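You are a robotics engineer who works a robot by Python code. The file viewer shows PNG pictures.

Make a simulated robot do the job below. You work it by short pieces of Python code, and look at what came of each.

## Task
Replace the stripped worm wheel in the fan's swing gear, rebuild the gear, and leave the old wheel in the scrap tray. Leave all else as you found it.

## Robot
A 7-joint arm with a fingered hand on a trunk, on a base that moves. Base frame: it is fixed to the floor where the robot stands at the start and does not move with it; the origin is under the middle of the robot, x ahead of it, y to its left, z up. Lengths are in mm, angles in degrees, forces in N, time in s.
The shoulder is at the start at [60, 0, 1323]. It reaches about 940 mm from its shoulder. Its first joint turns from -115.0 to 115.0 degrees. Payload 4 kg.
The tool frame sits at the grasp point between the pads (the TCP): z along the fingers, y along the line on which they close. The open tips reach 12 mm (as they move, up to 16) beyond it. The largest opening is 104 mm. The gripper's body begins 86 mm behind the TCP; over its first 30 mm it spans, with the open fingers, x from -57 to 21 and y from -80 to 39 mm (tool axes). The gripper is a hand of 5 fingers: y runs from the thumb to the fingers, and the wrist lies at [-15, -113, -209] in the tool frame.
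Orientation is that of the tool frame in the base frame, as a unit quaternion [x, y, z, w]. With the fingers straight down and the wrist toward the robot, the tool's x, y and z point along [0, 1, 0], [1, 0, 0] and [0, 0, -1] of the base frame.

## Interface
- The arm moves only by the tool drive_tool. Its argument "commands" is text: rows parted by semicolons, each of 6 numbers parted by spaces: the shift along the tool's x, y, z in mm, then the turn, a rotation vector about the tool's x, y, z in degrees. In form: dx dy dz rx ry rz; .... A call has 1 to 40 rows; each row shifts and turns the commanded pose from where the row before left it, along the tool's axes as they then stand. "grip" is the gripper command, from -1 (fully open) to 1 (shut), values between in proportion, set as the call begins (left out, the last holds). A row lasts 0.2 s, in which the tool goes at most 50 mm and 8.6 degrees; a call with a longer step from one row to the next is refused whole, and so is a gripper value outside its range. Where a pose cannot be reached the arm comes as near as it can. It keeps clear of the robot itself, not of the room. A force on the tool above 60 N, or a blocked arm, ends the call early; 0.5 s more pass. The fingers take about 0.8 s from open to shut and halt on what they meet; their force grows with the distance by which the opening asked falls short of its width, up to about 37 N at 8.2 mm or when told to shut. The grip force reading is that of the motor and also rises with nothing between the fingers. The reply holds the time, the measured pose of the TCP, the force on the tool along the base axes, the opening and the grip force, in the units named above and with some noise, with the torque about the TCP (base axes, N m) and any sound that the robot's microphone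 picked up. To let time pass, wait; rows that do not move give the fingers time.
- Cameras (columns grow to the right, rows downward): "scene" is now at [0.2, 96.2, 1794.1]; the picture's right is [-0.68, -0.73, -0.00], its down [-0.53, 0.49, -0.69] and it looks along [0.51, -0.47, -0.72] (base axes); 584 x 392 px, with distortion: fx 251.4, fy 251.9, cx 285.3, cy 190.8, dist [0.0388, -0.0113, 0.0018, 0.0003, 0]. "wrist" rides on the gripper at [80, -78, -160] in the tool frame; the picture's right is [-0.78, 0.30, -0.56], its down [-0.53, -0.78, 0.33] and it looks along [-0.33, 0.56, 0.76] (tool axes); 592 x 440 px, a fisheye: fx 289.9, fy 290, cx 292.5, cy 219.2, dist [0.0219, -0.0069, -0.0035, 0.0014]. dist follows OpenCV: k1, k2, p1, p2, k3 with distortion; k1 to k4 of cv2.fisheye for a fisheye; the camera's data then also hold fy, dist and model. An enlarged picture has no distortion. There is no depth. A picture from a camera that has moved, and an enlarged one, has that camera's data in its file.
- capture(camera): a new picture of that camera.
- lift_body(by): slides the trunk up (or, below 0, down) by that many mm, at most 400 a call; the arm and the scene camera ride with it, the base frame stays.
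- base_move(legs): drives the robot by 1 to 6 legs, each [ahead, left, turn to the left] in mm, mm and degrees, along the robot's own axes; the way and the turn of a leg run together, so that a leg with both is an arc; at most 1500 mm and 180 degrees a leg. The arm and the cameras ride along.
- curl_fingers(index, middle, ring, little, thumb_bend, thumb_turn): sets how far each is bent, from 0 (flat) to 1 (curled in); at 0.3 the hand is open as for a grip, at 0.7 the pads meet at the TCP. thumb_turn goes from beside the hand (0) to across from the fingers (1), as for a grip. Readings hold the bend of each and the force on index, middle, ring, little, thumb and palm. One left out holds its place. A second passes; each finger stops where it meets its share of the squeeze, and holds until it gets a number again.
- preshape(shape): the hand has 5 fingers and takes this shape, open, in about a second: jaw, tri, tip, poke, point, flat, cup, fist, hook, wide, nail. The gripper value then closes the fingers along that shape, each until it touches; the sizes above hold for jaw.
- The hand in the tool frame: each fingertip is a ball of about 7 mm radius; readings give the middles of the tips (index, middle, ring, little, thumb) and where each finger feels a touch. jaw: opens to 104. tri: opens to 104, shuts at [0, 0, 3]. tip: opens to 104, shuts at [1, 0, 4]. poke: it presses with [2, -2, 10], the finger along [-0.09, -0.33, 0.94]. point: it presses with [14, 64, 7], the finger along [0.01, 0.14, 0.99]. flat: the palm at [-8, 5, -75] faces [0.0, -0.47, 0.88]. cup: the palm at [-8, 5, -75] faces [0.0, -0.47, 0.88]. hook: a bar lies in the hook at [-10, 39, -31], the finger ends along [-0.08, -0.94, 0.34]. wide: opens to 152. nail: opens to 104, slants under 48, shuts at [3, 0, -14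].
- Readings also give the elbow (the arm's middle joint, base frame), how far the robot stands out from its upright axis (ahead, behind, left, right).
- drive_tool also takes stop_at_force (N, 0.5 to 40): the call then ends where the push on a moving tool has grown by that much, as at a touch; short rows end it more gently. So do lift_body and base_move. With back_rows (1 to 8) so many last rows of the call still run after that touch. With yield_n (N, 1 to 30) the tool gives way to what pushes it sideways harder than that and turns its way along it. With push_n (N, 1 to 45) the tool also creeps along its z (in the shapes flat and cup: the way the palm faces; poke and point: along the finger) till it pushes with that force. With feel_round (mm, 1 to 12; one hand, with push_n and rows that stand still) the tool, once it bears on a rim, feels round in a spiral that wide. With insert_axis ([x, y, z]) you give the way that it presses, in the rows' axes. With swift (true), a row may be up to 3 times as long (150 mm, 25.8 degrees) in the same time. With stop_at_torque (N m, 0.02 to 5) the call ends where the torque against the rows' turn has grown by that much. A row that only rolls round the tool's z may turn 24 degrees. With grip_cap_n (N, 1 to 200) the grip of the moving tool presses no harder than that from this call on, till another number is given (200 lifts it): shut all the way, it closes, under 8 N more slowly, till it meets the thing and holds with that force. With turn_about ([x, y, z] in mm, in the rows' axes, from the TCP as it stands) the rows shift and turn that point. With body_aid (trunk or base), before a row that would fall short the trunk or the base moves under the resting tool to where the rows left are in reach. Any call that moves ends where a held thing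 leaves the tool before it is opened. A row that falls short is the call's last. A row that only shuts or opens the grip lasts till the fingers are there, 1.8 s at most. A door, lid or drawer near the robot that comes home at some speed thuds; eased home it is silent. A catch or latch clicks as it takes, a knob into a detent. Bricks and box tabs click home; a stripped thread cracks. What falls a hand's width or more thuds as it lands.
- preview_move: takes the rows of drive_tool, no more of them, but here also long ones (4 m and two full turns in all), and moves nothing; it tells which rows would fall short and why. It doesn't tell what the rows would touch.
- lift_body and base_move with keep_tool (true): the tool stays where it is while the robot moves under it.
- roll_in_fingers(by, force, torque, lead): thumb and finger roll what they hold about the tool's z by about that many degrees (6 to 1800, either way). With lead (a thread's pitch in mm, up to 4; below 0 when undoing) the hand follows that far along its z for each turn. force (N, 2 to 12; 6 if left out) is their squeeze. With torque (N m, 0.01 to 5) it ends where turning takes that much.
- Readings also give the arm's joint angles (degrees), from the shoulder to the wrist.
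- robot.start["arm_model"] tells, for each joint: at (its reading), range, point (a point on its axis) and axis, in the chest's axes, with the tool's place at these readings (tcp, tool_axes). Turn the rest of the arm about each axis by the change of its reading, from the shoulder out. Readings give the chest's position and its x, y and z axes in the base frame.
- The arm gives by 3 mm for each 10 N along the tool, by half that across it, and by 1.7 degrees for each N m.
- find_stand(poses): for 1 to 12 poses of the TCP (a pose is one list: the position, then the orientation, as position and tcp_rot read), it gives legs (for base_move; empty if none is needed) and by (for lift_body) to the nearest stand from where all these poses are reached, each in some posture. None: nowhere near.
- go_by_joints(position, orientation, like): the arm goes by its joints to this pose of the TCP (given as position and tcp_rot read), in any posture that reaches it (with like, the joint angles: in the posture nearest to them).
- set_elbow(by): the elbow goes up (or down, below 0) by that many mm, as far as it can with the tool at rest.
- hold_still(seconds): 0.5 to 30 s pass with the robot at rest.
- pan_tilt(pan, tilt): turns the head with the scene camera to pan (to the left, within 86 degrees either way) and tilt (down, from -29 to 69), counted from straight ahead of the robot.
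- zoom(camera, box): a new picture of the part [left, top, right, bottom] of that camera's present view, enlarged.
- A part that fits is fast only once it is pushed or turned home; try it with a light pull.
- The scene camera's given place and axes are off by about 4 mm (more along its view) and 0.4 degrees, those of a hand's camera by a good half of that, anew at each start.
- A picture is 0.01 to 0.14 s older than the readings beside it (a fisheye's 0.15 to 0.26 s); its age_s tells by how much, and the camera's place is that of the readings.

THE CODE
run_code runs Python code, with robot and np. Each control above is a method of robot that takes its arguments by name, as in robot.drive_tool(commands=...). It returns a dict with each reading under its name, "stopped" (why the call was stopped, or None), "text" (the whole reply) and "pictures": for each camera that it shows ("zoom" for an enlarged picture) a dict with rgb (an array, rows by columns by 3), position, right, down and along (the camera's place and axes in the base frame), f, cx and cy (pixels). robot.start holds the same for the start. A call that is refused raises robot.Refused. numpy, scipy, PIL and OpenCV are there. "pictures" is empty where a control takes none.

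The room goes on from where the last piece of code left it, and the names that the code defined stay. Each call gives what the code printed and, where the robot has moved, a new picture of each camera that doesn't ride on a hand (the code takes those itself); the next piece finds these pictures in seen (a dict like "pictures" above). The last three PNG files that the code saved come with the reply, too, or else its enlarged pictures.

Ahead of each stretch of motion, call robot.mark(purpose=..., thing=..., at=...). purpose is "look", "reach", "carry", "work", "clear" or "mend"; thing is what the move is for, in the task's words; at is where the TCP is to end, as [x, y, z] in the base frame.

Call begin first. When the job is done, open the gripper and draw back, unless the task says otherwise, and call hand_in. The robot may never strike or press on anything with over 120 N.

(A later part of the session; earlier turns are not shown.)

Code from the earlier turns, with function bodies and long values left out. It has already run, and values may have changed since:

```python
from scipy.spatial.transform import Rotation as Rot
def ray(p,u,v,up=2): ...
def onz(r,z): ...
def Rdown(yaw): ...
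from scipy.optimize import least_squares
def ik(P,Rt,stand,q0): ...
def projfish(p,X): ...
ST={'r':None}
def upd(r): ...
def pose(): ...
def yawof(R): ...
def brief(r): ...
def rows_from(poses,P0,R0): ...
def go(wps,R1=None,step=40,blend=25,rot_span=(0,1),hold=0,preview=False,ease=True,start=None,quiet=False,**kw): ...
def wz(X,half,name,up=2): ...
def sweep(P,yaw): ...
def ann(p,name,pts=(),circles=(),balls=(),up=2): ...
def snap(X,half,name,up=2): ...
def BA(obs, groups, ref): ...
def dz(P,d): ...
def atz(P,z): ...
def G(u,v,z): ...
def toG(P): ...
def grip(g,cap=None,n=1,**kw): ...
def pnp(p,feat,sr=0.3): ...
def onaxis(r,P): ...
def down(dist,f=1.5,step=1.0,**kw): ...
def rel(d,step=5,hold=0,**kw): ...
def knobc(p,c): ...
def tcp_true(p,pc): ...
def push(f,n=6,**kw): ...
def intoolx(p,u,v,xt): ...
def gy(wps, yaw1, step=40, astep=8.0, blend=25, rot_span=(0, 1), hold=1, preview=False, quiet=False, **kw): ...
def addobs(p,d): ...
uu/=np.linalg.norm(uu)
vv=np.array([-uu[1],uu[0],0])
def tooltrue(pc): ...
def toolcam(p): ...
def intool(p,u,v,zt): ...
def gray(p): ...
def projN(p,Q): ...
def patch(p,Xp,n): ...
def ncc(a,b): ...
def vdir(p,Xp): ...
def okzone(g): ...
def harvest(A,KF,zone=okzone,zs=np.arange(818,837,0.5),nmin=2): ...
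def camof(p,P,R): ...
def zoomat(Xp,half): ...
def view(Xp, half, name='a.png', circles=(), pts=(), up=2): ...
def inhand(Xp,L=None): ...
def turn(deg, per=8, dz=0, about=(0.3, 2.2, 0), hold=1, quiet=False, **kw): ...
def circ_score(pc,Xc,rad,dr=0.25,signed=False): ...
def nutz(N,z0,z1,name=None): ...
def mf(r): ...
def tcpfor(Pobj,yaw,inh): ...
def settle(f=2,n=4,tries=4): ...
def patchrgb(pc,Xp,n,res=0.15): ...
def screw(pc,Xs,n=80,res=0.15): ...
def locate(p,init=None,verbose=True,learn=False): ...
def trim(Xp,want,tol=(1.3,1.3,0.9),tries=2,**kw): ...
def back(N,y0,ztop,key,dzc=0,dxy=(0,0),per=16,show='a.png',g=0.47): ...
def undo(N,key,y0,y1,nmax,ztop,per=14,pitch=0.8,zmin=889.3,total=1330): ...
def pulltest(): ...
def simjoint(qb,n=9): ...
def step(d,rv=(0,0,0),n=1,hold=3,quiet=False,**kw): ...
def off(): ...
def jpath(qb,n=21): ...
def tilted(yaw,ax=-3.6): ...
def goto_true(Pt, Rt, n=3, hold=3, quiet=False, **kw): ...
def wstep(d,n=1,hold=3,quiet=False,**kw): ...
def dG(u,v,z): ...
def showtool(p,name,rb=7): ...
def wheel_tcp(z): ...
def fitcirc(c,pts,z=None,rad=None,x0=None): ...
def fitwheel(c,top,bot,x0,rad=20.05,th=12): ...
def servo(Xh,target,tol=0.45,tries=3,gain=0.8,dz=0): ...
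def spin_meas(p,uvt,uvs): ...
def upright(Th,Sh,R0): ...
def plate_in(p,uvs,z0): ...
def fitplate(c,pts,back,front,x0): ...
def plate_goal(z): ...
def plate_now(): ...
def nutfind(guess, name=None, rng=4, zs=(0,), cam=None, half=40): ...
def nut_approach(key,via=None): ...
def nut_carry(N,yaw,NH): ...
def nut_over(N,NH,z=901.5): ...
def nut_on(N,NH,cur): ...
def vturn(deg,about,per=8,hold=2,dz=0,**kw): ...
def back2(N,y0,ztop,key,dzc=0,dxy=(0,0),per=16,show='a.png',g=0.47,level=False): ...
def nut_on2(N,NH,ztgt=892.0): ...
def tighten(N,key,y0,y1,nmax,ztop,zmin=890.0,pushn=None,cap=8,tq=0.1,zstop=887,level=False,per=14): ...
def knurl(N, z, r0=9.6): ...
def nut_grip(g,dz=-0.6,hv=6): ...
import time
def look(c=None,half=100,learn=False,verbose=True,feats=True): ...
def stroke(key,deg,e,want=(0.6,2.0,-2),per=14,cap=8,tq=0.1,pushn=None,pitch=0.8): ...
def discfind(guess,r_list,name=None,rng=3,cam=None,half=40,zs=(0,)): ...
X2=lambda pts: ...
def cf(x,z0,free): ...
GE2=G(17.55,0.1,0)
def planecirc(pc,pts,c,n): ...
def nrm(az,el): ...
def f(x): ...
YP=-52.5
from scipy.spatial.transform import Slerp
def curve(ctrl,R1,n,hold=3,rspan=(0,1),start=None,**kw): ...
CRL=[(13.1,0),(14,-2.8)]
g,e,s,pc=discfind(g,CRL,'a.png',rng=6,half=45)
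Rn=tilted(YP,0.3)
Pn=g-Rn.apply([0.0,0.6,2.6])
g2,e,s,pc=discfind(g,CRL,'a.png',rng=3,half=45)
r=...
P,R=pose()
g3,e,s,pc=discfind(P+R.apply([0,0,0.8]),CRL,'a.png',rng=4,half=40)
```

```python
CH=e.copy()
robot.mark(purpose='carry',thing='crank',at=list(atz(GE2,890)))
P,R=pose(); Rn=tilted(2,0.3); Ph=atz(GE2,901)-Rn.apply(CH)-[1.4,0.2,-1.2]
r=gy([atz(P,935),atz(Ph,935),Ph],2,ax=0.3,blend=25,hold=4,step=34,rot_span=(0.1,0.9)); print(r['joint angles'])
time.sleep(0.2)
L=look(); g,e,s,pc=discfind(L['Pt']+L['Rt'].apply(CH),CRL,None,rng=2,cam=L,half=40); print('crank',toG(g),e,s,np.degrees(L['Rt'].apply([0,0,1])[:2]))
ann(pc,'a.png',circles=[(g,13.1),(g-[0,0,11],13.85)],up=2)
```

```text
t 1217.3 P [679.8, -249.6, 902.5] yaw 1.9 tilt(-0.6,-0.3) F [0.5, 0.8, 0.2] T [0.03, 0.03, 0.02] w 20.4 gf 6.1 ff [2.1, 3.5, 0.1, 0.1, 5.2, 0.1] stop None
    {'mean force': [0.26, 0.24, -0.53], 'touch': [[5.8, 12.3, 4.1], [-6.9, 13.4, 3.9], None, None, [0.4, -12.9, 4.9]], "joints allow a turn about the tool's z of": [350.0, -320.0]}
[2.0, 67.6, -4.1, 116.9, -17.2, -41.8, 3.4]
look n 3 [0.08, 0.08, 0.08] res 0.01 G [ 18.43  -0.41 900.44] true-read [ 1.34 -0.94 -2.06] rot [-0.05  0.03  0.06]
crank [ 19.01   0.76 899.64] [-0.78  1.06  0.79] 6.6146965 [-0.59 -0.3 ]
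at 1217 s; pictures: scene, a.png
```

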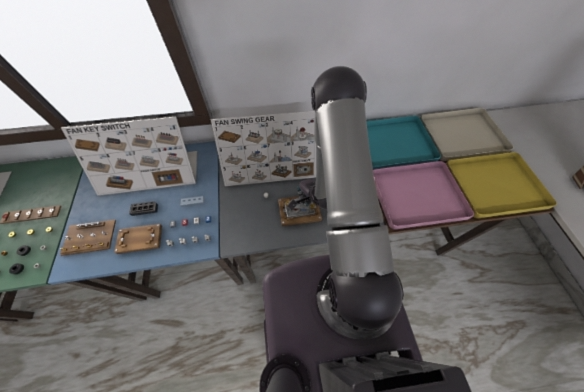

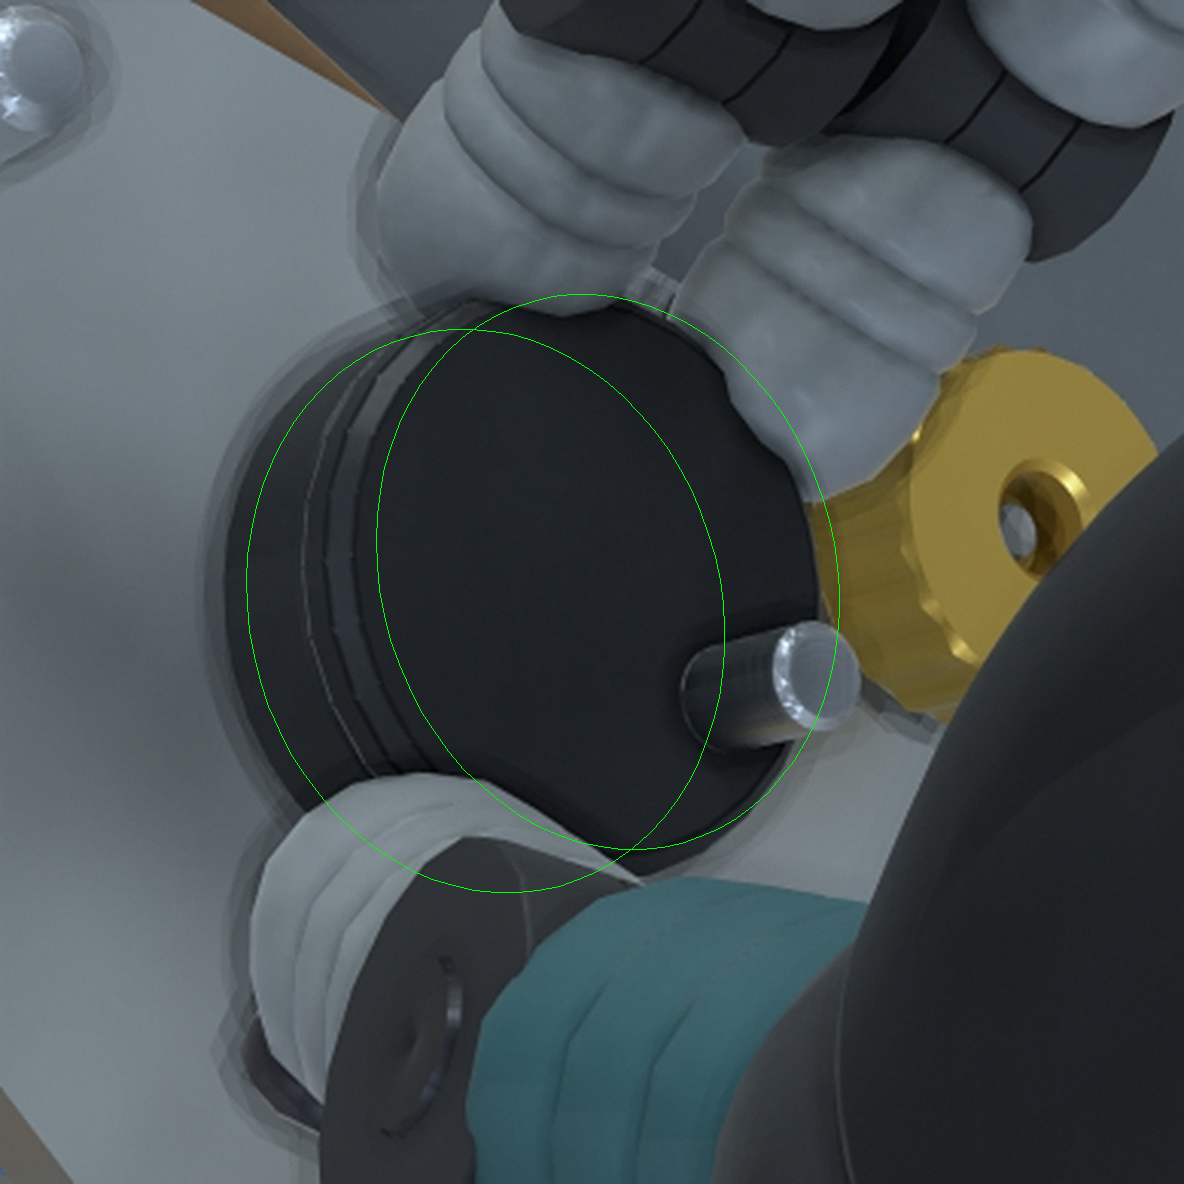

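```python
pts=[(355,560),(362,490),(385,420),(420,362),(625,305),(680,330),(790,465),(812,540),(818,610),(785,745),(740,815),(690,850),(640,858),(430,762),(390,700),(365,630)]
zt=g[2]
for z in (zt-0.6,zt,zt+0.6):
    c,rr,res=fitcirc(pc,pts,z=z); print(toG(c),rr,res,inhand(c))
bpts=[(340,335),(275,415),(238,500),(225,580),(235,665),(262,740),(305,810)]
Q=np.array([onz(ray(pc,a,b),zt-11) for a,b in bpts]); s=least_squares(lambda x:np.linalg.norm(Q[:,:2]-x,axis=1)-13.85,g[:2]); print('bottom',toG(np.r_[s.x,0]),np.abs(s.fun).max())
c,rr,res=fitcirc(pc,pts,z=zt); CH=inhand(c)
ann(pc,'a.png',circles=[(c,13.1),(c-[0,0,11],13.85)],up=1)
```

```text
[ 18.56   0.13 899.04] 13.187043062114487 0.3348108038942037 [-0.22  0.53  1.4 ]
[ 18.31  -0.2  899.64] 13.13820116646544 0.3335707386925417 [0.08 0.24 0.8 ]
[ 18.06  -0.53 900.24] 13.089359270819797 0.3323306734784701 [ 0.38 -0.05  0.2 ]
bottom [17.78  0.27  0.  ] 0.5903691480588265
at 1217 s; pictures: a.png
```

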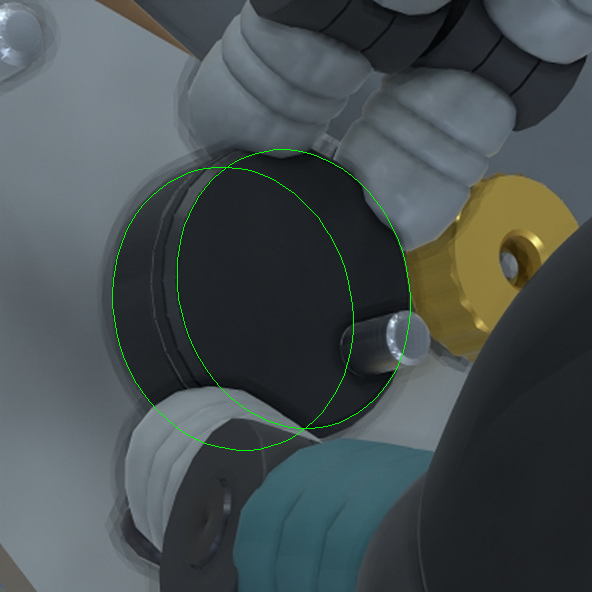

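```python
cur=c; P,R=pose(); e=G(17.4,0.15,cur[2])-cur
ds=[e+[0,0,-1.2]]+[np.array([0,0,-1.2])]*8
rows=['%.3f %.3f %.3f 0 0 0'%tuple(R.inv().apply(d)) for d in ds]+['0 0 0 0 0 0']*3
r=upd(robot.drive_tool(commands='; '.join(rows),stop_at_force=2.5)); brief(r); print(r['fingertips'])
time.sleep(0.3)
L=look(); cur=L['Pt']+L['Rt'].apply(CH); print('crank',toG(cur))
p=view(cur-[0,0,5],40,'a.png',circles=[(cur,13.1),(cur-[0,0,11],13.85)],up=2)
```

```text
t 1219.9 P [681.7, -249.9, 891.3] yaw 1.9 tilt(-0.6,-0.3) F [0.4, -0.5, 0.7] T [0.01, 0.0, -0.01] w 20.4 gf 5.7 ff [1.9, 3.5, 0.1, 0.0, 5.4, 0.1] stop None
    {'mean force': [-0.16, -0.14, 0.29], 'touch': [[5.8, 12.4, 3.9], [-6.6, 13.2, 3.8], None, None, [0.3, -12.9, 3.6]], "joints allow a turn about the tool's z of": [350.0, -320.0]}
[[9.1, 16.1, 3.9], [-9.0, 17.0, 4.0], [-25.3, -4.3, -65.8], [-36.3, -5.9, -71.0], [0.1, -19.6, 3.5]]
look n 3 [0.08, 0.08, 0.08] res 0.01 G [ 17.17   0.48 890.52] true-read [ 0.51  0.47 -0.78] rot [-0.05  0.05  0.06]
crank [ 17.06   0.7  889.72]
at 1220 s; pictures: scene, a.png
```

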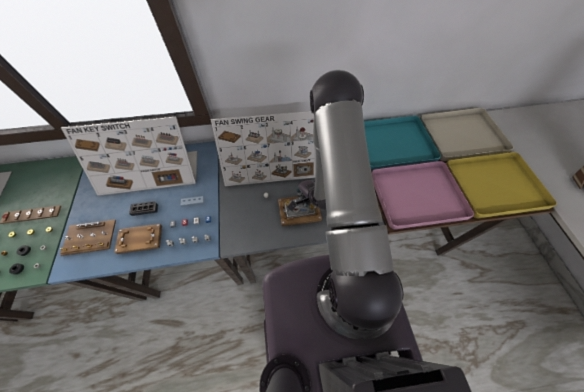

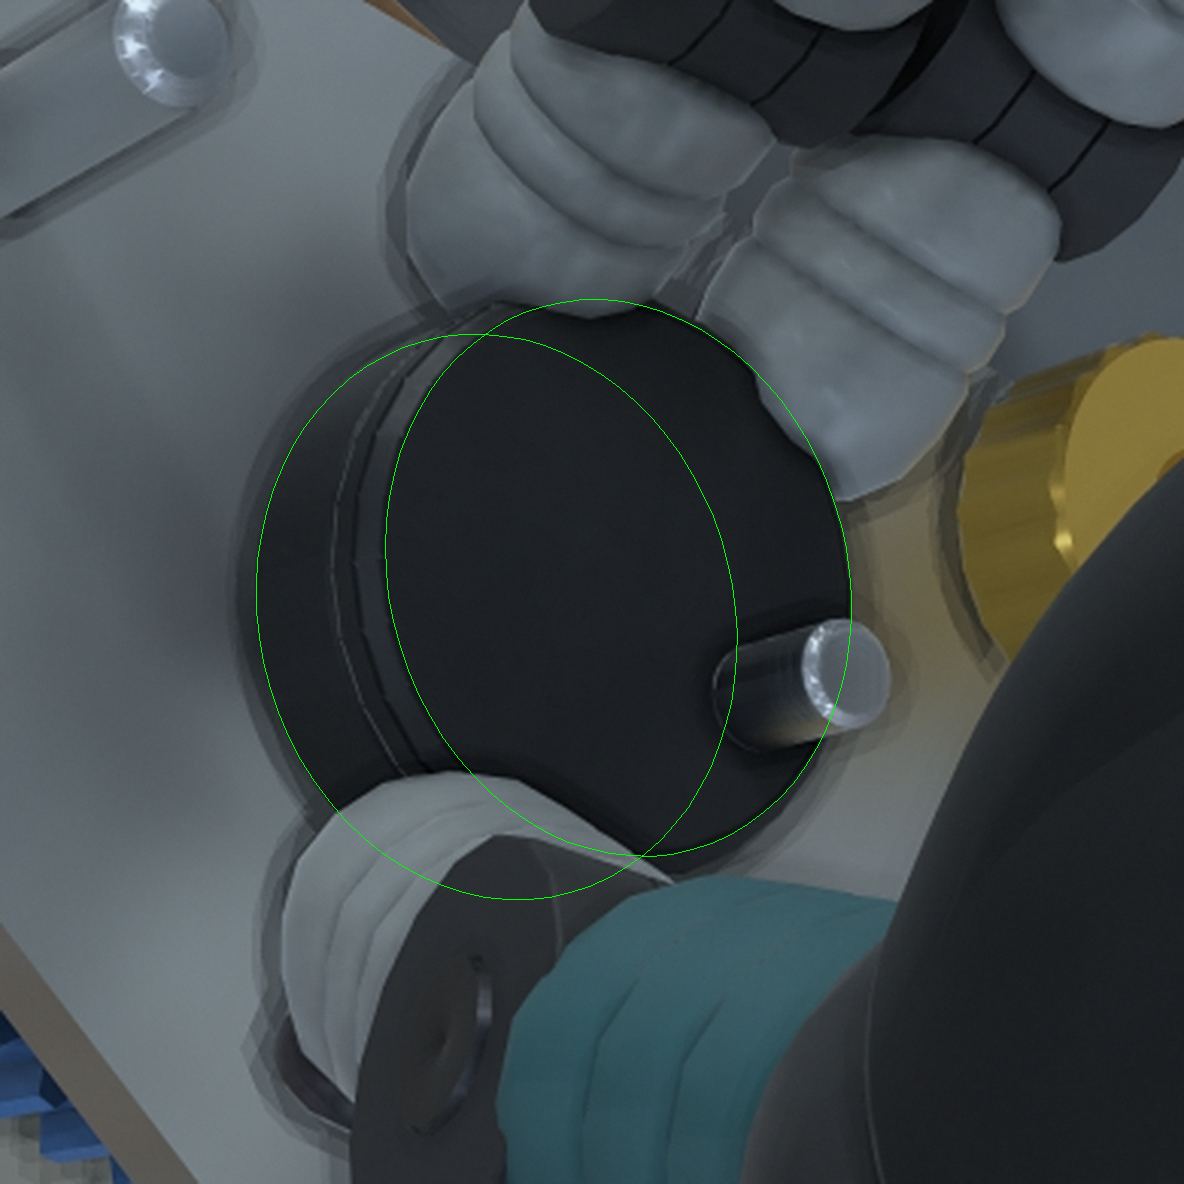

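```python
P,R=pose()
robot.mark(purpose='clear',thing='crank',at=list(P+[0,0,26]))
r=upd(robot.drive_tool(commands='0 0 0 0 0 0',grip=0.42)); brief(r)
Rn=Rdown(2); PP=np.array([2,-2,10.0]); Pk=G(15.3,0.1,889)-Rn.apply(PP); L=ST['L']; off=L['Pt']-L['P']
r=curve([P+[0,0,16],atz(Pk,917)-off],Rn,5,hold=0)
robot.mark(purpose='reach',thing='crank',at=list(Pk))
r=upd(robot.preshape(shape='poke')); brief(r); print(r['fingertips'])
time.sleep(0.3)
L=look(); c=G(17.4,0.15,888.8)
p=view(c+[0,0,6],50,'a.png',circles=[(c,13.1),(c-[0,0,11],13.85)],up=2); print([toG(L['Pt']+L['Rt'].apply(f)) for f in r['fingertips']])
```

```text
t 1221.4 P [681.7, -249.8, 891.3] yaw 1.9 tilt(-0.6,-0.3) F [-0.5, -0.8, 0.7] T [0.0, -0.03, -0.02] w 29.0 gf 0.1 ff [0.0, 0.0, 0.1, 0.0, 0.0, 0.0] stop None
    {'mean force': [-0.25, -0.07, 0.0], "joints allow a turn about the tool's z of": [350.0, -320.0]}
t 1222.9 P [680.9, -250.2, 917.3] yaw 2.1 tilt(-0.1,-0.1) F [0.5, 0.6, 0.3] T [-0.02, -0.04, 0.01] w 29.1 gf 0.1 ff [0.1, 0.0, 0.0, 0.0, 0.1, 0.1] stop None
    {"joints allow a turn about the tool's z of": [350.0, -320.0]}
t 1224.5 P [681.3, -249.4, 918.8] yaw 2.1 tilt(0.1,-0.1) F [0.7, 0.7, 0.2] T [0.03, -0.02, 0.0] w 0.2 gf 0.0 ff [0.0, 0.0, 0.1, 0.1, 0.1, 0.0] stop None
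[[1.6, 2.8, 4.4], [-9.3, -4.7, -42.7], [-24.9, -7.7, -50.6], [-38.7, -9.3, -56.9], [10.0, -0.3, -39.0]]
look n 4 [0.08, 0.08, 0.08, 0.2] res 0.29 G [ 16.48   0.78 916.4 ] true-read [ 1.31  0.61 -2.4 ] rot [ 0.06  0.05 -0.13]
[array([ 14.4 ,   3.24, 912.  ]), array([ 26.47,  -2.17, 959.1 ]), array([ 42.36,  -2.28, 967.  ]), array([ 56.22,  -1.34, 973.3 ]), array([  6.69,  -1.37, 955.39])]
at 1224 s; pictures: scene, a.png
```

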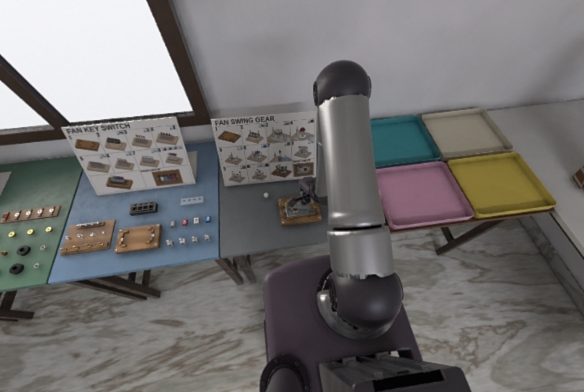

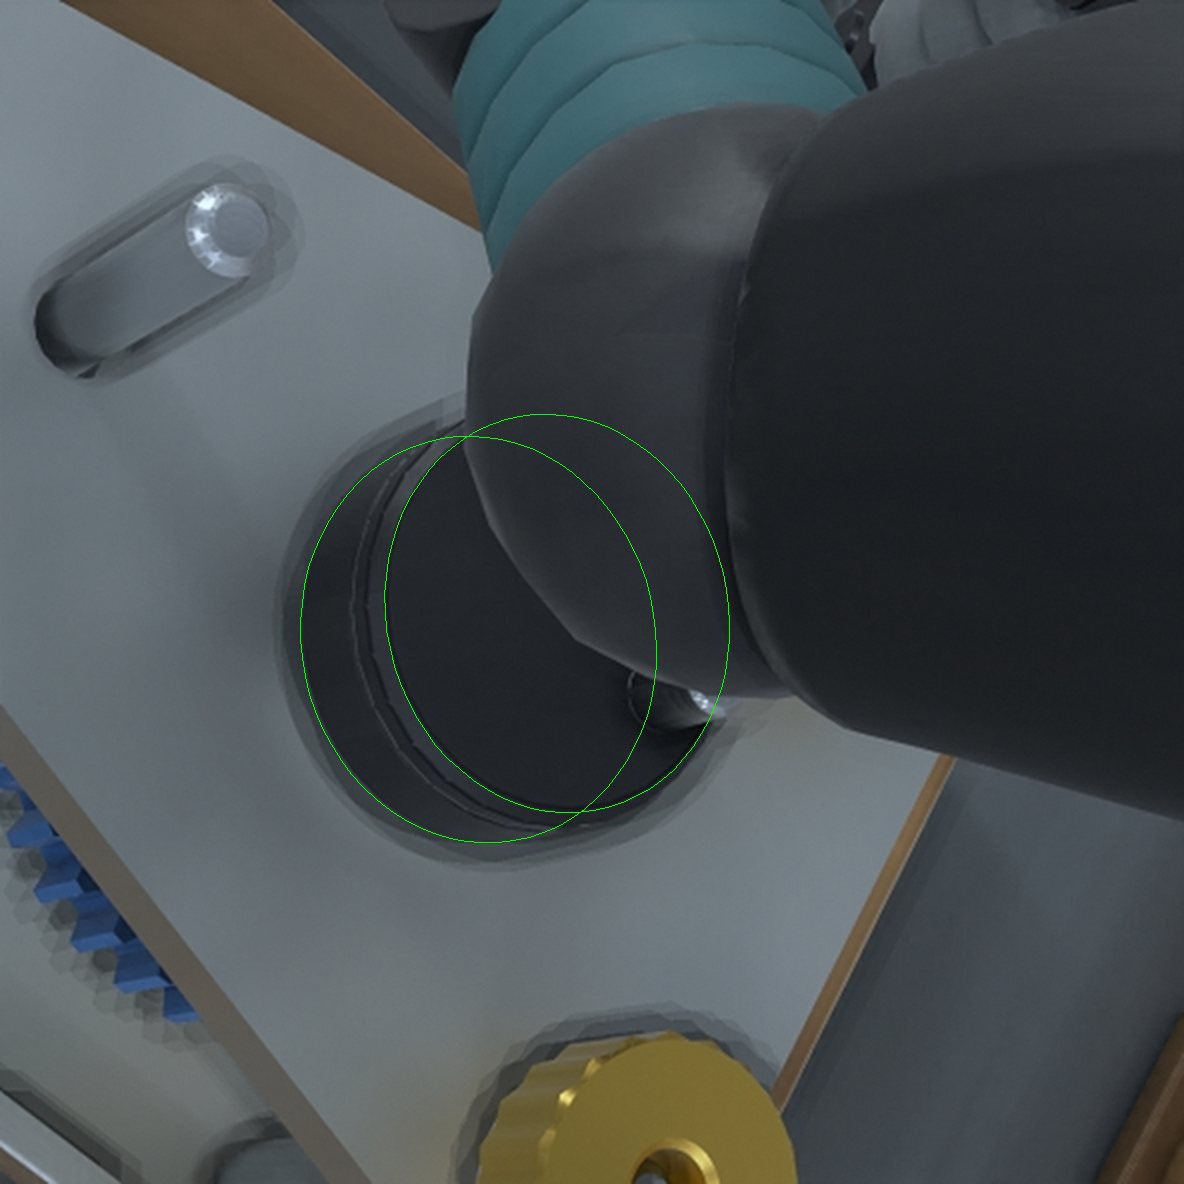

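```python
P,R=pose()
ds=[dG(0.4,-1.3,-4),dG(0.3,-1.1,-5.5),dG(0.1,-0.3,-3.5)]+[dG(0,0,-0.8)]*11
rows=['%.3f %.3f %.3f 0 0 0'%tuple(R.inv().apply(d)) for d in ds]+['0 0 0 0 0 0']*3
robot.mark(purpose='work',thing='crank',at=list(P+dG(0.8,-2.7,-18)))
r=upd(robot.drive_tool(commands='; '.join(rows),stop_at_force=11)); brief(r); print(r['fingertips'])
time.sleep(0.3)
L=look(); c=G(17.4,0.15,888.5)
p=view(c+[0,0,0],40,'a.png',circles=[(c,13.1),(c-[0,0,11],13.85)],up=2); print([toG(L['Pt']+L['Rt'].apply(f)) for f in r['touch'] if f] if 'touch' in r else None)
```

```text
t 1228.4 P [680.0, -248.8, 896.3] yaw 2.1 tilt(0.2,0.1) F [0.8, 0.7, 5.2] T [0.05, -0.02, -0.02] w 0.2 gf 0.1 ff [6.1, 0.0, 0.1, 0.0, 0.0, 0.0] stop None
    {'mean force': [0.8, -0.06, 6.23], 'touch': [[5.1, 3.3, 10.6], None, None, None, None], "joints allow a turn about the tool's z of": [350.0, -320.0]}
[[2.8, -1.4, 2.7], [-9.0, -3.8, -47.0], [-25.0, -7.1, -55.4], [-37.1, -9.5, -61.6], [5.7, -2.6, -40.4]]
look n 3 [0.08, 0.08, 0.08] res 0.01 G [ 17.01  -0.3  896.72] true-read [ 1.46 -0.35  0.42] rot [-0.06  0.1  -0.12]
[array([ 11.38,   2.04, 886.13])]
at 1229 s; pictures: scene, a.png
```

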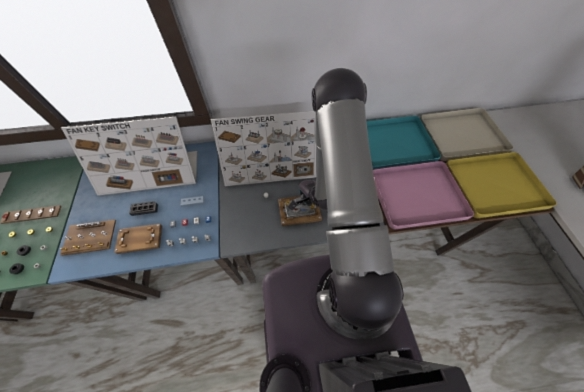

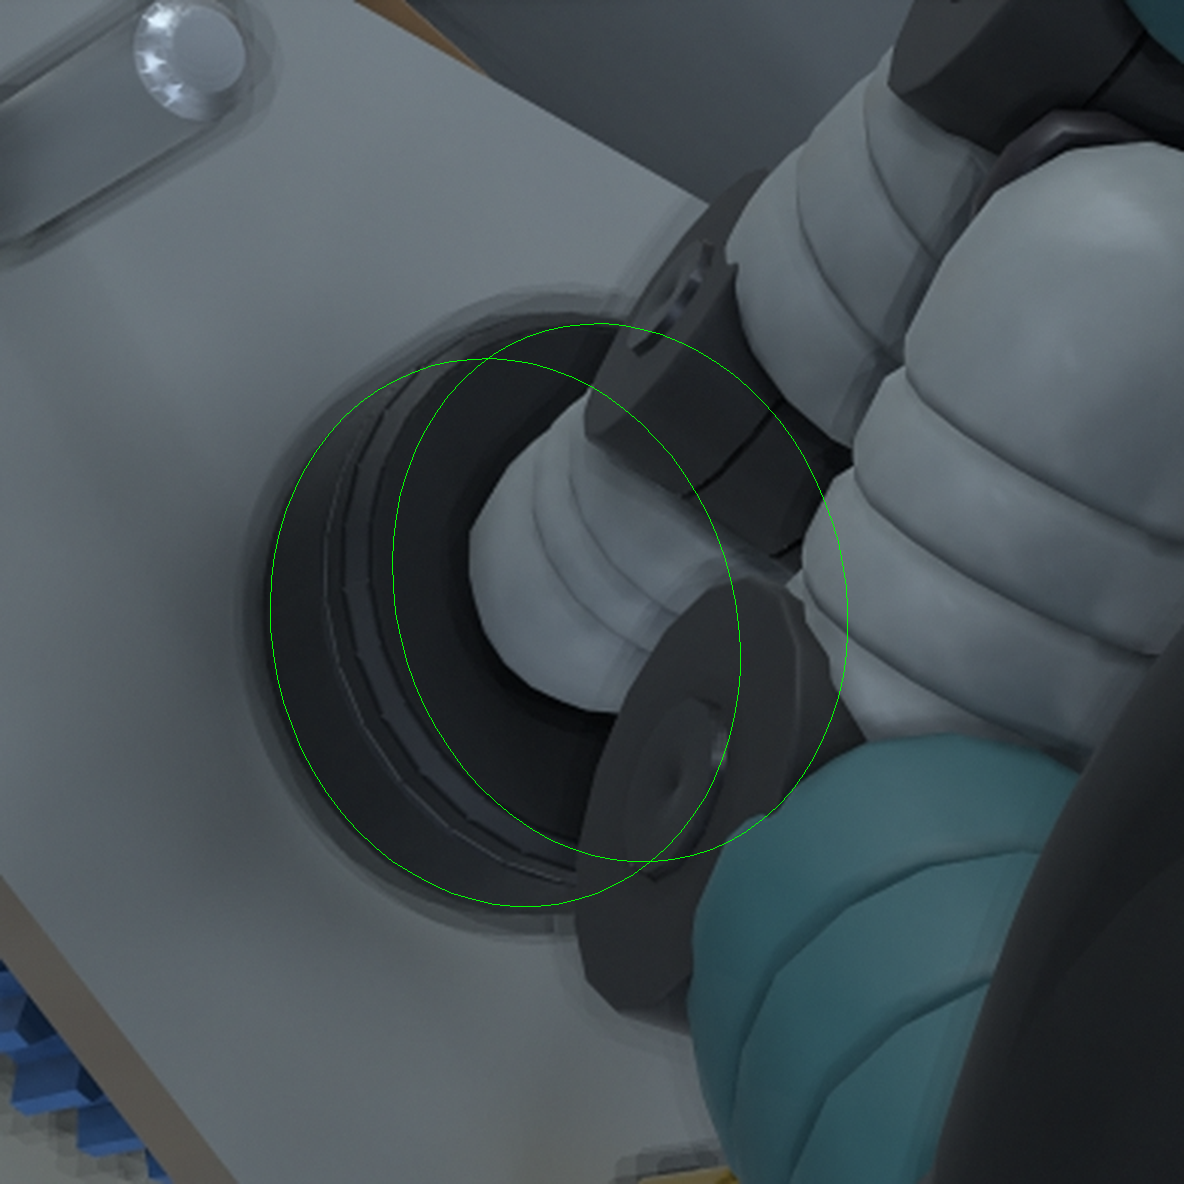

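```python
pc=p['c']
inner=[(590,312),(540,316),(490,335),(445,368),(405,420),(380,485),(371,570),(382,645),(405,710),(440,765),(485,808),(530,833),(575,845)]
botp=[(365,390),(315,445),(282,520),(267,610),(275,690),(305,770),(360,845),(430,893),(500,912),(570,912)]
def f(x):
    n=np.array([0,0,1.0])+x[3]*uu+x[4]*vv; n/=np.linalg.norm(n); c=G(*x[:3])
    return np.r_[planecirc(pc,inner,c,n)-13.1,planecirc(pc,botp,c-11*n,n)-13.9,(x[0]-17.4-x[3]*5)*0.6,(x[1]-0.15-x[4]*5)*0.6]
s=least_squares(f,[17.4,0.15,888,0,0]); print(s.x[:3],np.degrees(s.x[3:]),np.abs(s.fun).max())
c,rr,res=fitcirc(pc,inner,z=888.5); print(toG(c),rr,res)
p=view(G(10,-22,866),25,'a.png',up=2)
```

```text
[ 16.34  -0.47 889.36] [-5.07 -1.34] 0.40414592357575607
[ 16.29  -0.22 888.5 ] 13.184494540193036 0.23702945686139287
at 1229 s; pictures: a.png
```

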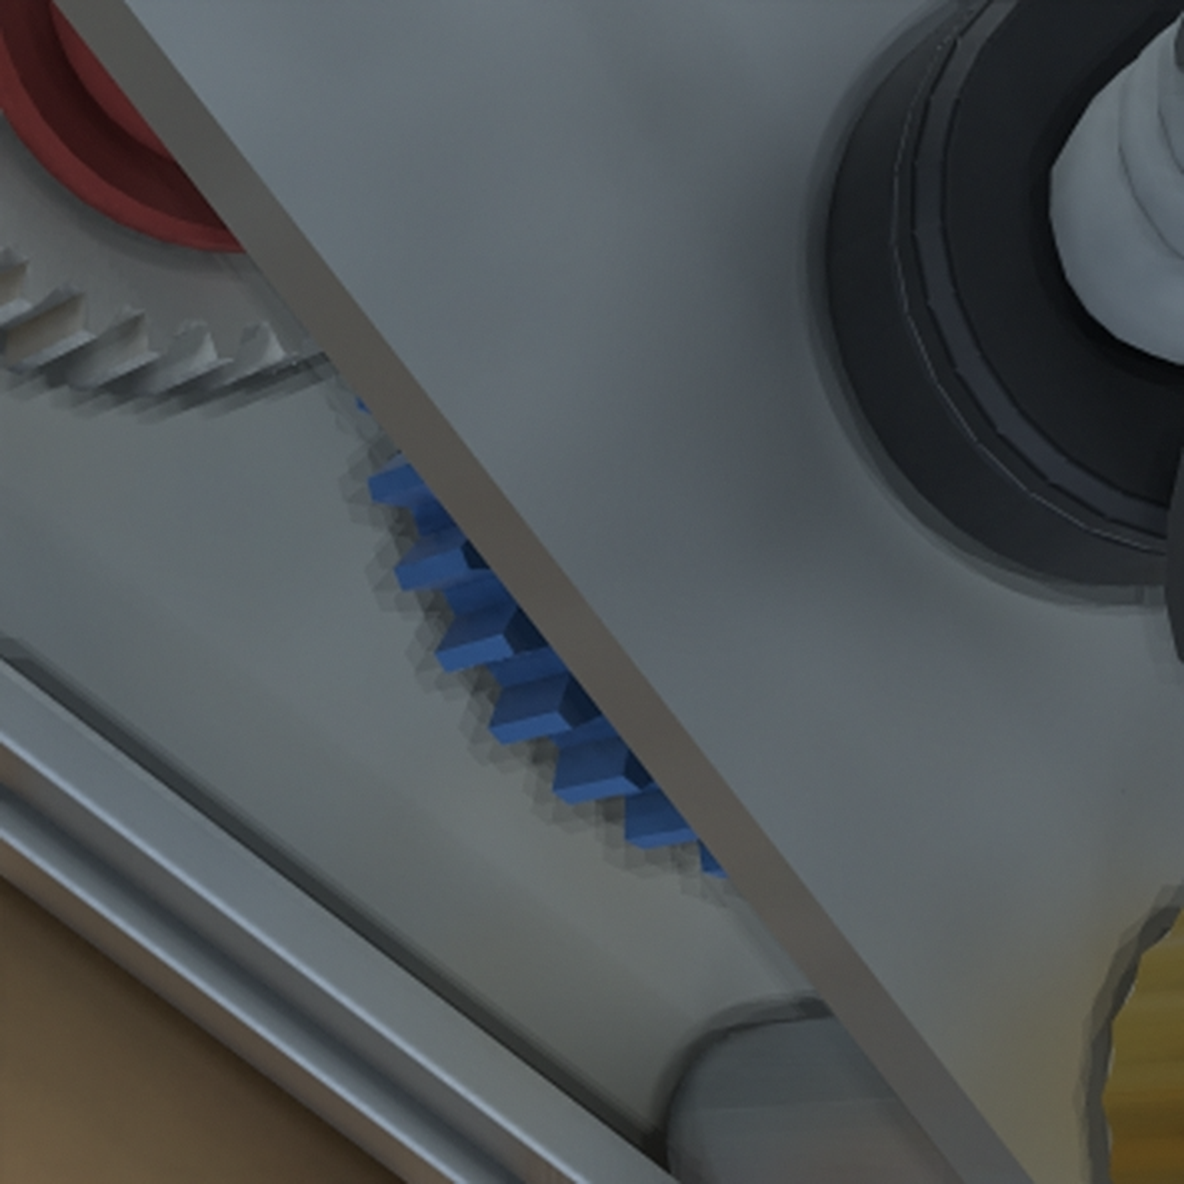

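```python
fdir=np.array([-0.09,-0.35,0.93]); fdir/=np.linalg.norm(fdir)
Ra=Rot.align_vectors([[0,0,1.0]],[fdir])[0]; Rp=Rdown(2)*Ra; BC=np.array([1.6,2.8,4.4]); print(Rp.apply(fdir))
L=ST['L']; tgt=G(15.6,0.15,899.0)-Rp.apply(BC)
robot.mark(purpose='mend',thing='crank',at=list(tgt))
r=curve([L['Pt']+[0,0,10],tgt+[0,0,2],tgt],Rp,6,hold=4,rspan=(0.15,1),start=(L['Pt'],L['Rt'])); print(r['joint angles'],r['fingertips'][0])
time.sleep(0.3)
L=look(); c=G(17.4,0.15,888.8); print('ball',toG(L['Pt']+L['Rt'].apply(r['fingertips'][0])))
p=view(c+[0,0,0],40,'a.png',circles=[(c,13.1),(c-[0,0,11],13.85)],up=2)
```

```text
[ 0.  0. -1.]
t 1231.1 P [675.5, -250.8, 901.8] yaw 1.1 tilt(19.8,5.9) F [0.4, 0.3, -0.8] T [-0.01, 0.0, -0.03] w 0.2 gf 0.1 ff [0.0, 0.0, 0.0, 0.1, 0.1, 0.1] stop None
    {'mean force': [-0.1, 0.02, 0.15], "joints allow a turn about the tool's z of": [360.0, -320.0]}
[11.2, 79.9, -3.3, 118.0, -25.3, -75.3, 0.7] [1.4, 1.3, 3.5]
look n 3 [0.08, 0.08, 0.08] res 0.11 G [ 18.62  -3.64 900.85] true-read [ 2.42  0.55 -0.95] rot [-0.2  -0.08 -0.15]
ball [ 16.52  -1.57 898.16]
at 1231 s; pictures: scene, a.png
```

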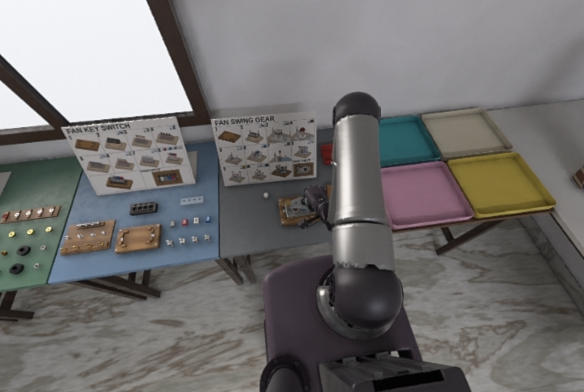

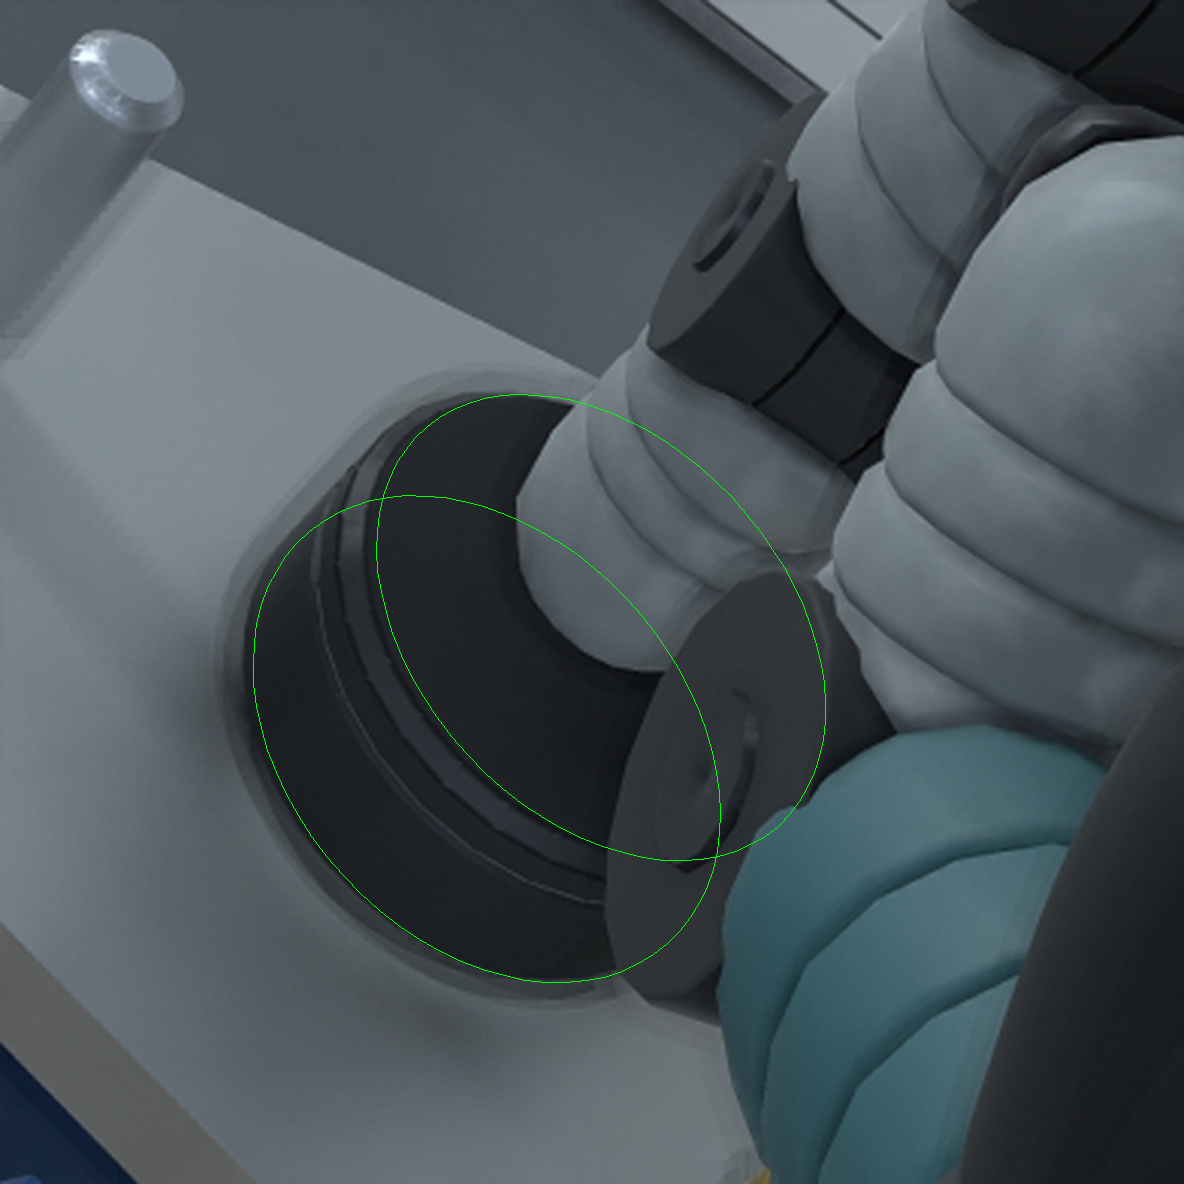

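```python
P,R=pose(); robot.mark(purpose='work',thing='crank',at=list(P+dG(-0.2,1.4,-4)))
d=R.inv().apply(dG(-0.2,1.4,-0.8))
r=upd(robot.drive_tool(commands='%.3f %.3f %.3f 0 0 0; '%tuple(d)+'; '.join(['0 0 0 0 0 0']*8),push_n=10)); brief(r); print(r['fingertips'][0])
time.sleep(0.3)
L=look(); c=G(17.4,0.15,888.5); print('ball',toG(L['Pt']+L['Rt'].apply(r['fingertips'][0])),[toG(L['Pt']+L['Rt'].apply(f)) for f in r['touch'] if f] if 'touch' in r else None)
p=view(c+[0,0,0],40,'a.png',circles=[(c,13.1),(c-[0,0,11],13.85)],up=2)
```

```text
t 1233.6 P [678.7, -250.3, 895.6] yaw 1.2 tilt(20.1,6.1) F [1.4, 0.4, 7.5] T [0.0, -0.05, -0.04] w 0.2 gf 0.0 ff [7.7, 0.1, 0.0, 0.1, 0.0, 0.0] stop None
    {'mean force': [-1.13, -0.32, 9.44], 'touch': [[1.5, -0.2, 8.3], None, None, None, None], "joints allow a turn about the tool's z of": [360.0, -330.0], 'heard': 'snap'}
[2.6, -1.2, 1.5]
look n 2 [0.08, 0.08] res 0.0 G [ 18.49  -1.52 895.59] true-read [ 1.33 -0.14 -0.01] rot [ 0.02 -0.01 -0.06]
ball [ 15.91  -2.65 894.02] [array([ 15.75,   0.75, 887.94])]
at 1234 s; pictures: scene, a.png
```

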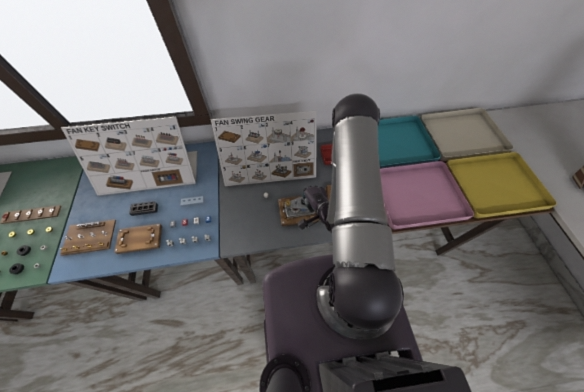

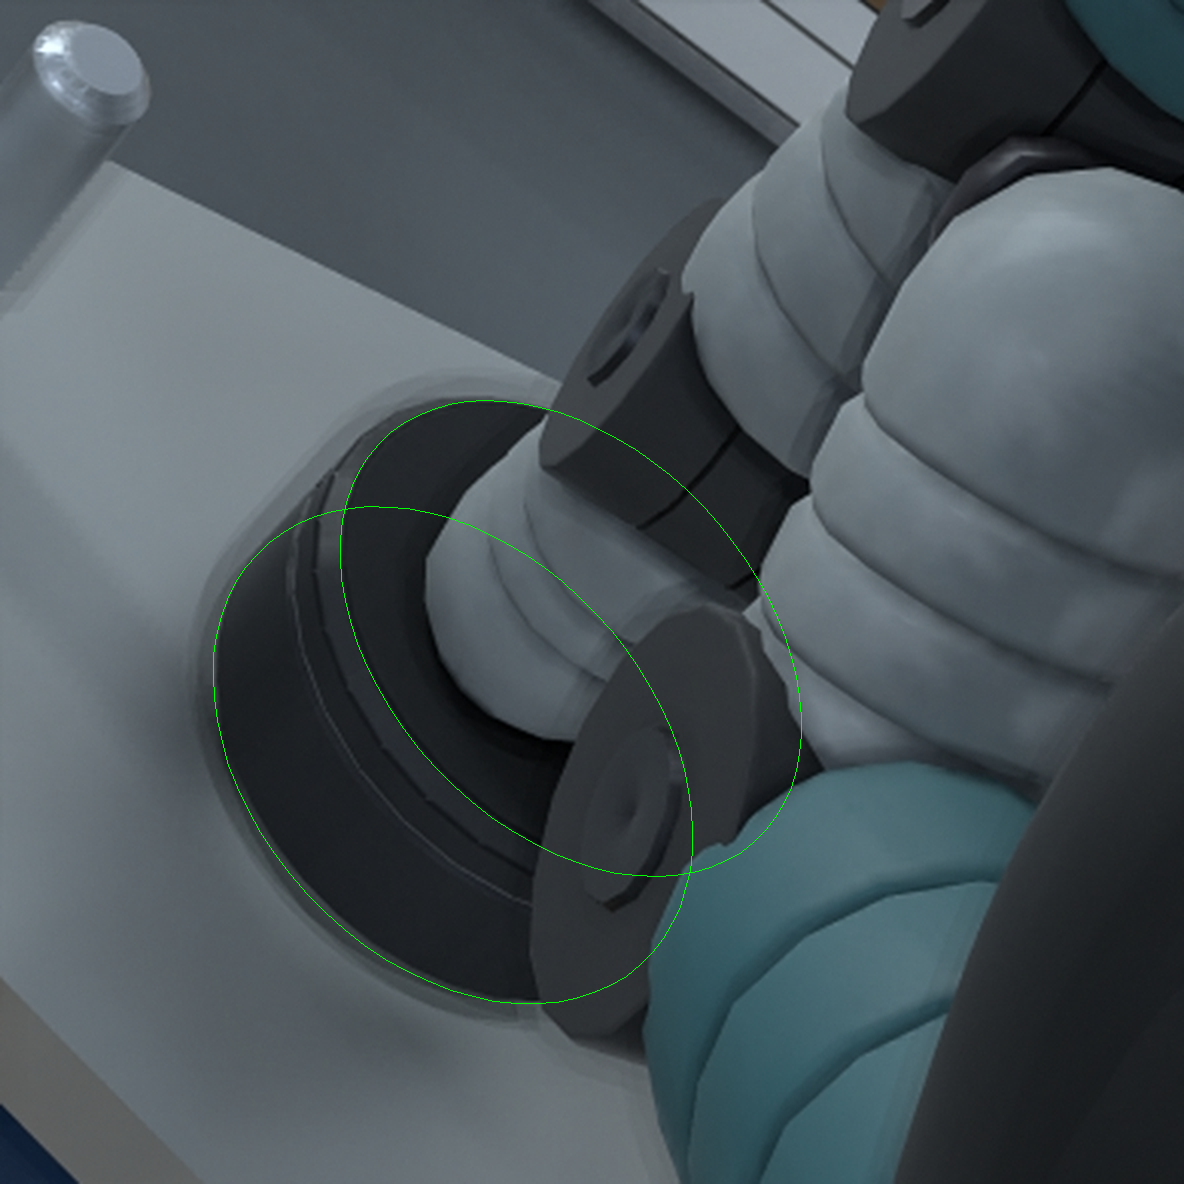

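```python
L=ST['L']; CK=G(17.4,0.15,888.5); Rn=tilted(2,0.0)
robot.mark(purpose='clear',thing='crank',at=list(atz(CK,918)))
r=curve([L['Pt']+[0,0,16],atz(CK,918)],Rn,6,hold=0,rspan=(0.2,1),start=(L['Pt'],L['Rt']))
robot.mark(purpose='reach',thing='crank',at=list(atz(CK,889.6)))
r=upd(robot.preshape(shape='tri')); brief(r)
time.sleep(0.3)
L=look()
p=view(CK,45,'a.png',circles=[(CK,13.1),(CK-[0,0,11],13.85)],up=2)
```

```text
t 1235.5 P [680.4, -249.9, 916.5] yaw 1.9 tilt(-0.1,-0.1) F [0.5, 0.4, -0.4] T [-0.01, -0.02, -0.02] w 0.2 gf 0.0 ff [0.0, 0.1, 0.0, 0.0, 0.0, 0.1] stop None
    {"joints allow a turn about the tool's z of": [350.0, -320.0]}
t 1236.4 P [680.6, -249.8, 916.6] yaw 1.9 tilt(-0.1,-0.1) F [0.5, -0.7, -0.2] T [-0.02, -0.02, 0.03] w 93.2 gf 0.1 ff [0.0, 0.0, 0.0, 0.1, 0.0, 0.0] stop None
look n 3 [0.08, 0.08, 0.2] res 0.25 G [ 17.25  -0.02 915.05] true-read [ 1.1   0.37 -1.55] rot [ 0.05  0.09 -0.13]
at 1237 s; pictures: scene, a.png
```

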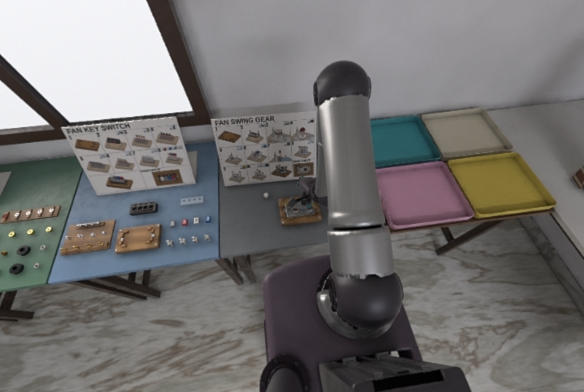

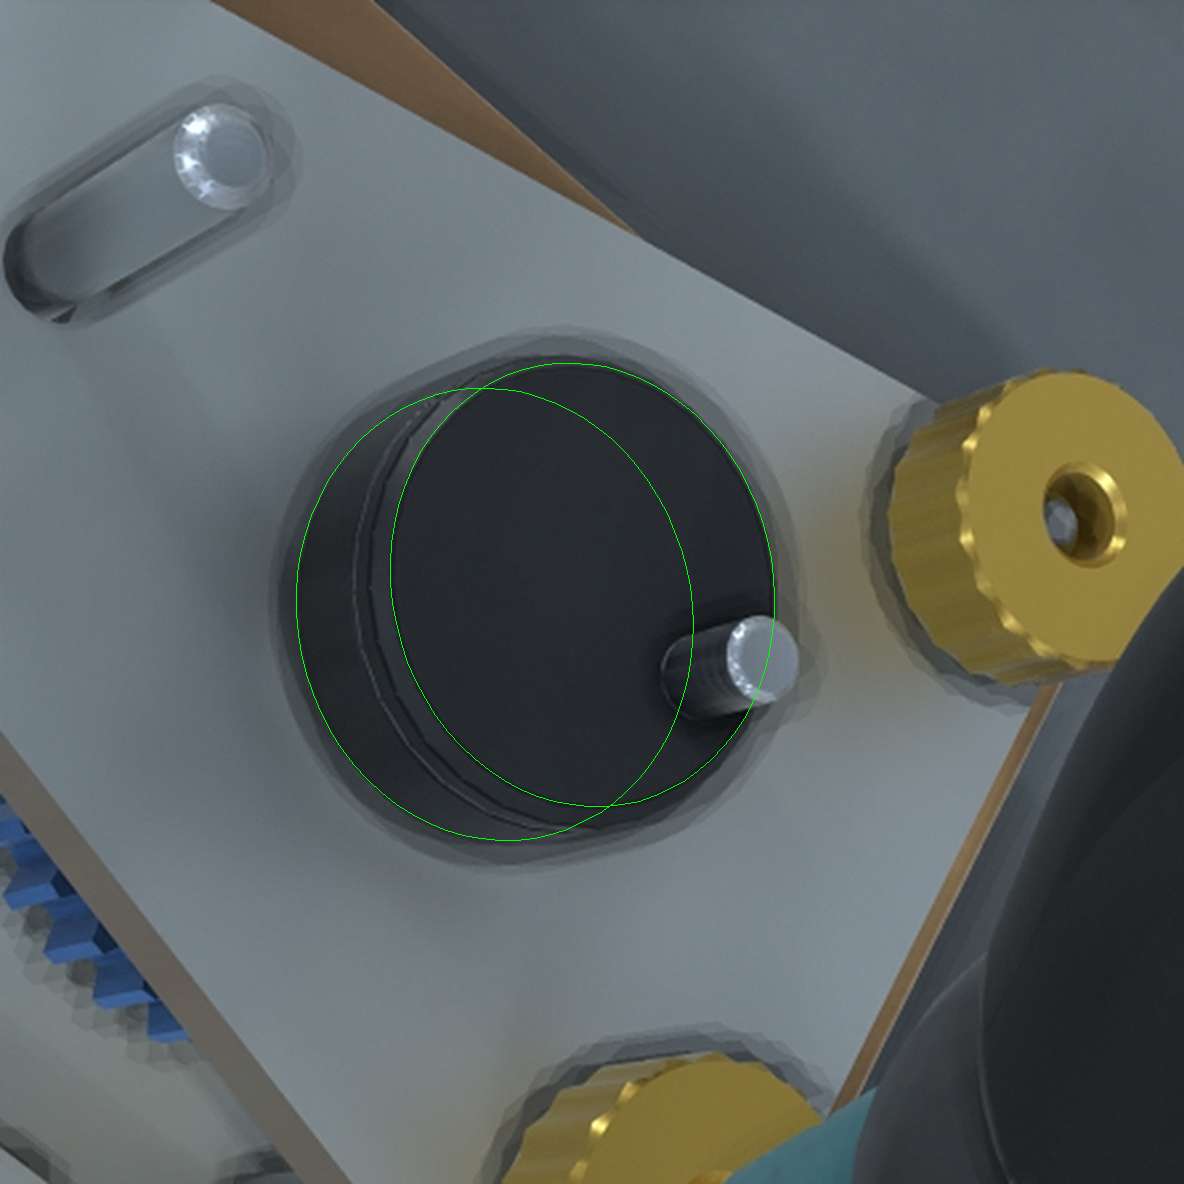

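```python
L=ST['L']; tg=atz(CK,889.3)-Rn.apply([0,0.4,0])
r=curve([atz(tg,912),tg],Rn,8,hold=4,start=(L['Pt'],L['Rt']),grip=0.40)
time.sleep(0.2)
L=look(); e=inhand(CK); print(e)
if np.linalg.norm(e[:2]-[0,0.4])<1.8 and e[2]<1.6:
    robot.mark(purpose='work',thing='crank',at=list(pose()[0]+[0,0,2.5]))
    r=upd(robot.drive_tool(commands='0 0 0 0 0 0',grip=1,grip_cap_n=5)); brief(r)
    time.sleep(0.3); L=look()
pA=view(G(12,-14,875),45,'a.png',up=2,circles=[(CK,13.1)])
```

```text
t 1240.3 P [679.2, -250.5, 889.7] yaw 1.9 tilt(-0.1,-0.1) F [-0.2, -0.7, -0.2] T [0.0, 0.0, 0.03] w 31.5 gf 0.0 ff [0.0, 0.0, 0.0, 0.0, 0.0, 0.1] stop None
    {'mean force': [0.02, -0.25, 0.03], "joints allow a turn about the tool's z of": [350.0, -320.0]}
look n 3 [0.08, 0.08, 0.08] res 0.02 G [ 17.28  -0.55 890.05] true-read [1.97 1.12 0.35] rot [-0.02  0.05 -0.1 ]
[-0.24  0.67  1.55]
t 1241.4 P [679.2, -250.6, 889.7] yaw 1.9 tilt(-0.1,-0.1) F [0.4, -0.7, 0.1] T [0.0, -0.02, 0.02] w 21.5 gf 3.9 ff [1.6, 2.5, 0.0, 0.1, 3.5, 0.1] stop None
    {'mean force': [0.24, 0.11, 0.2], 'touch': [[5.2, 13.4, 4.4], [-7.3, 13.1, 5.2], None, None, [1.3, -12.8, 3.1]], "joints allow a turn about the tool's z of": [350.0, -320.0]}
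look n 3 [0.08, 0.08, 0.08] res 0.02 G [ 17.66  -0.34 889.63] true-read [ 2.12  0.81 -0.07] rot [-0.03  0.06 -0.11]
at 1242 s; pictures: scene, a.png
```

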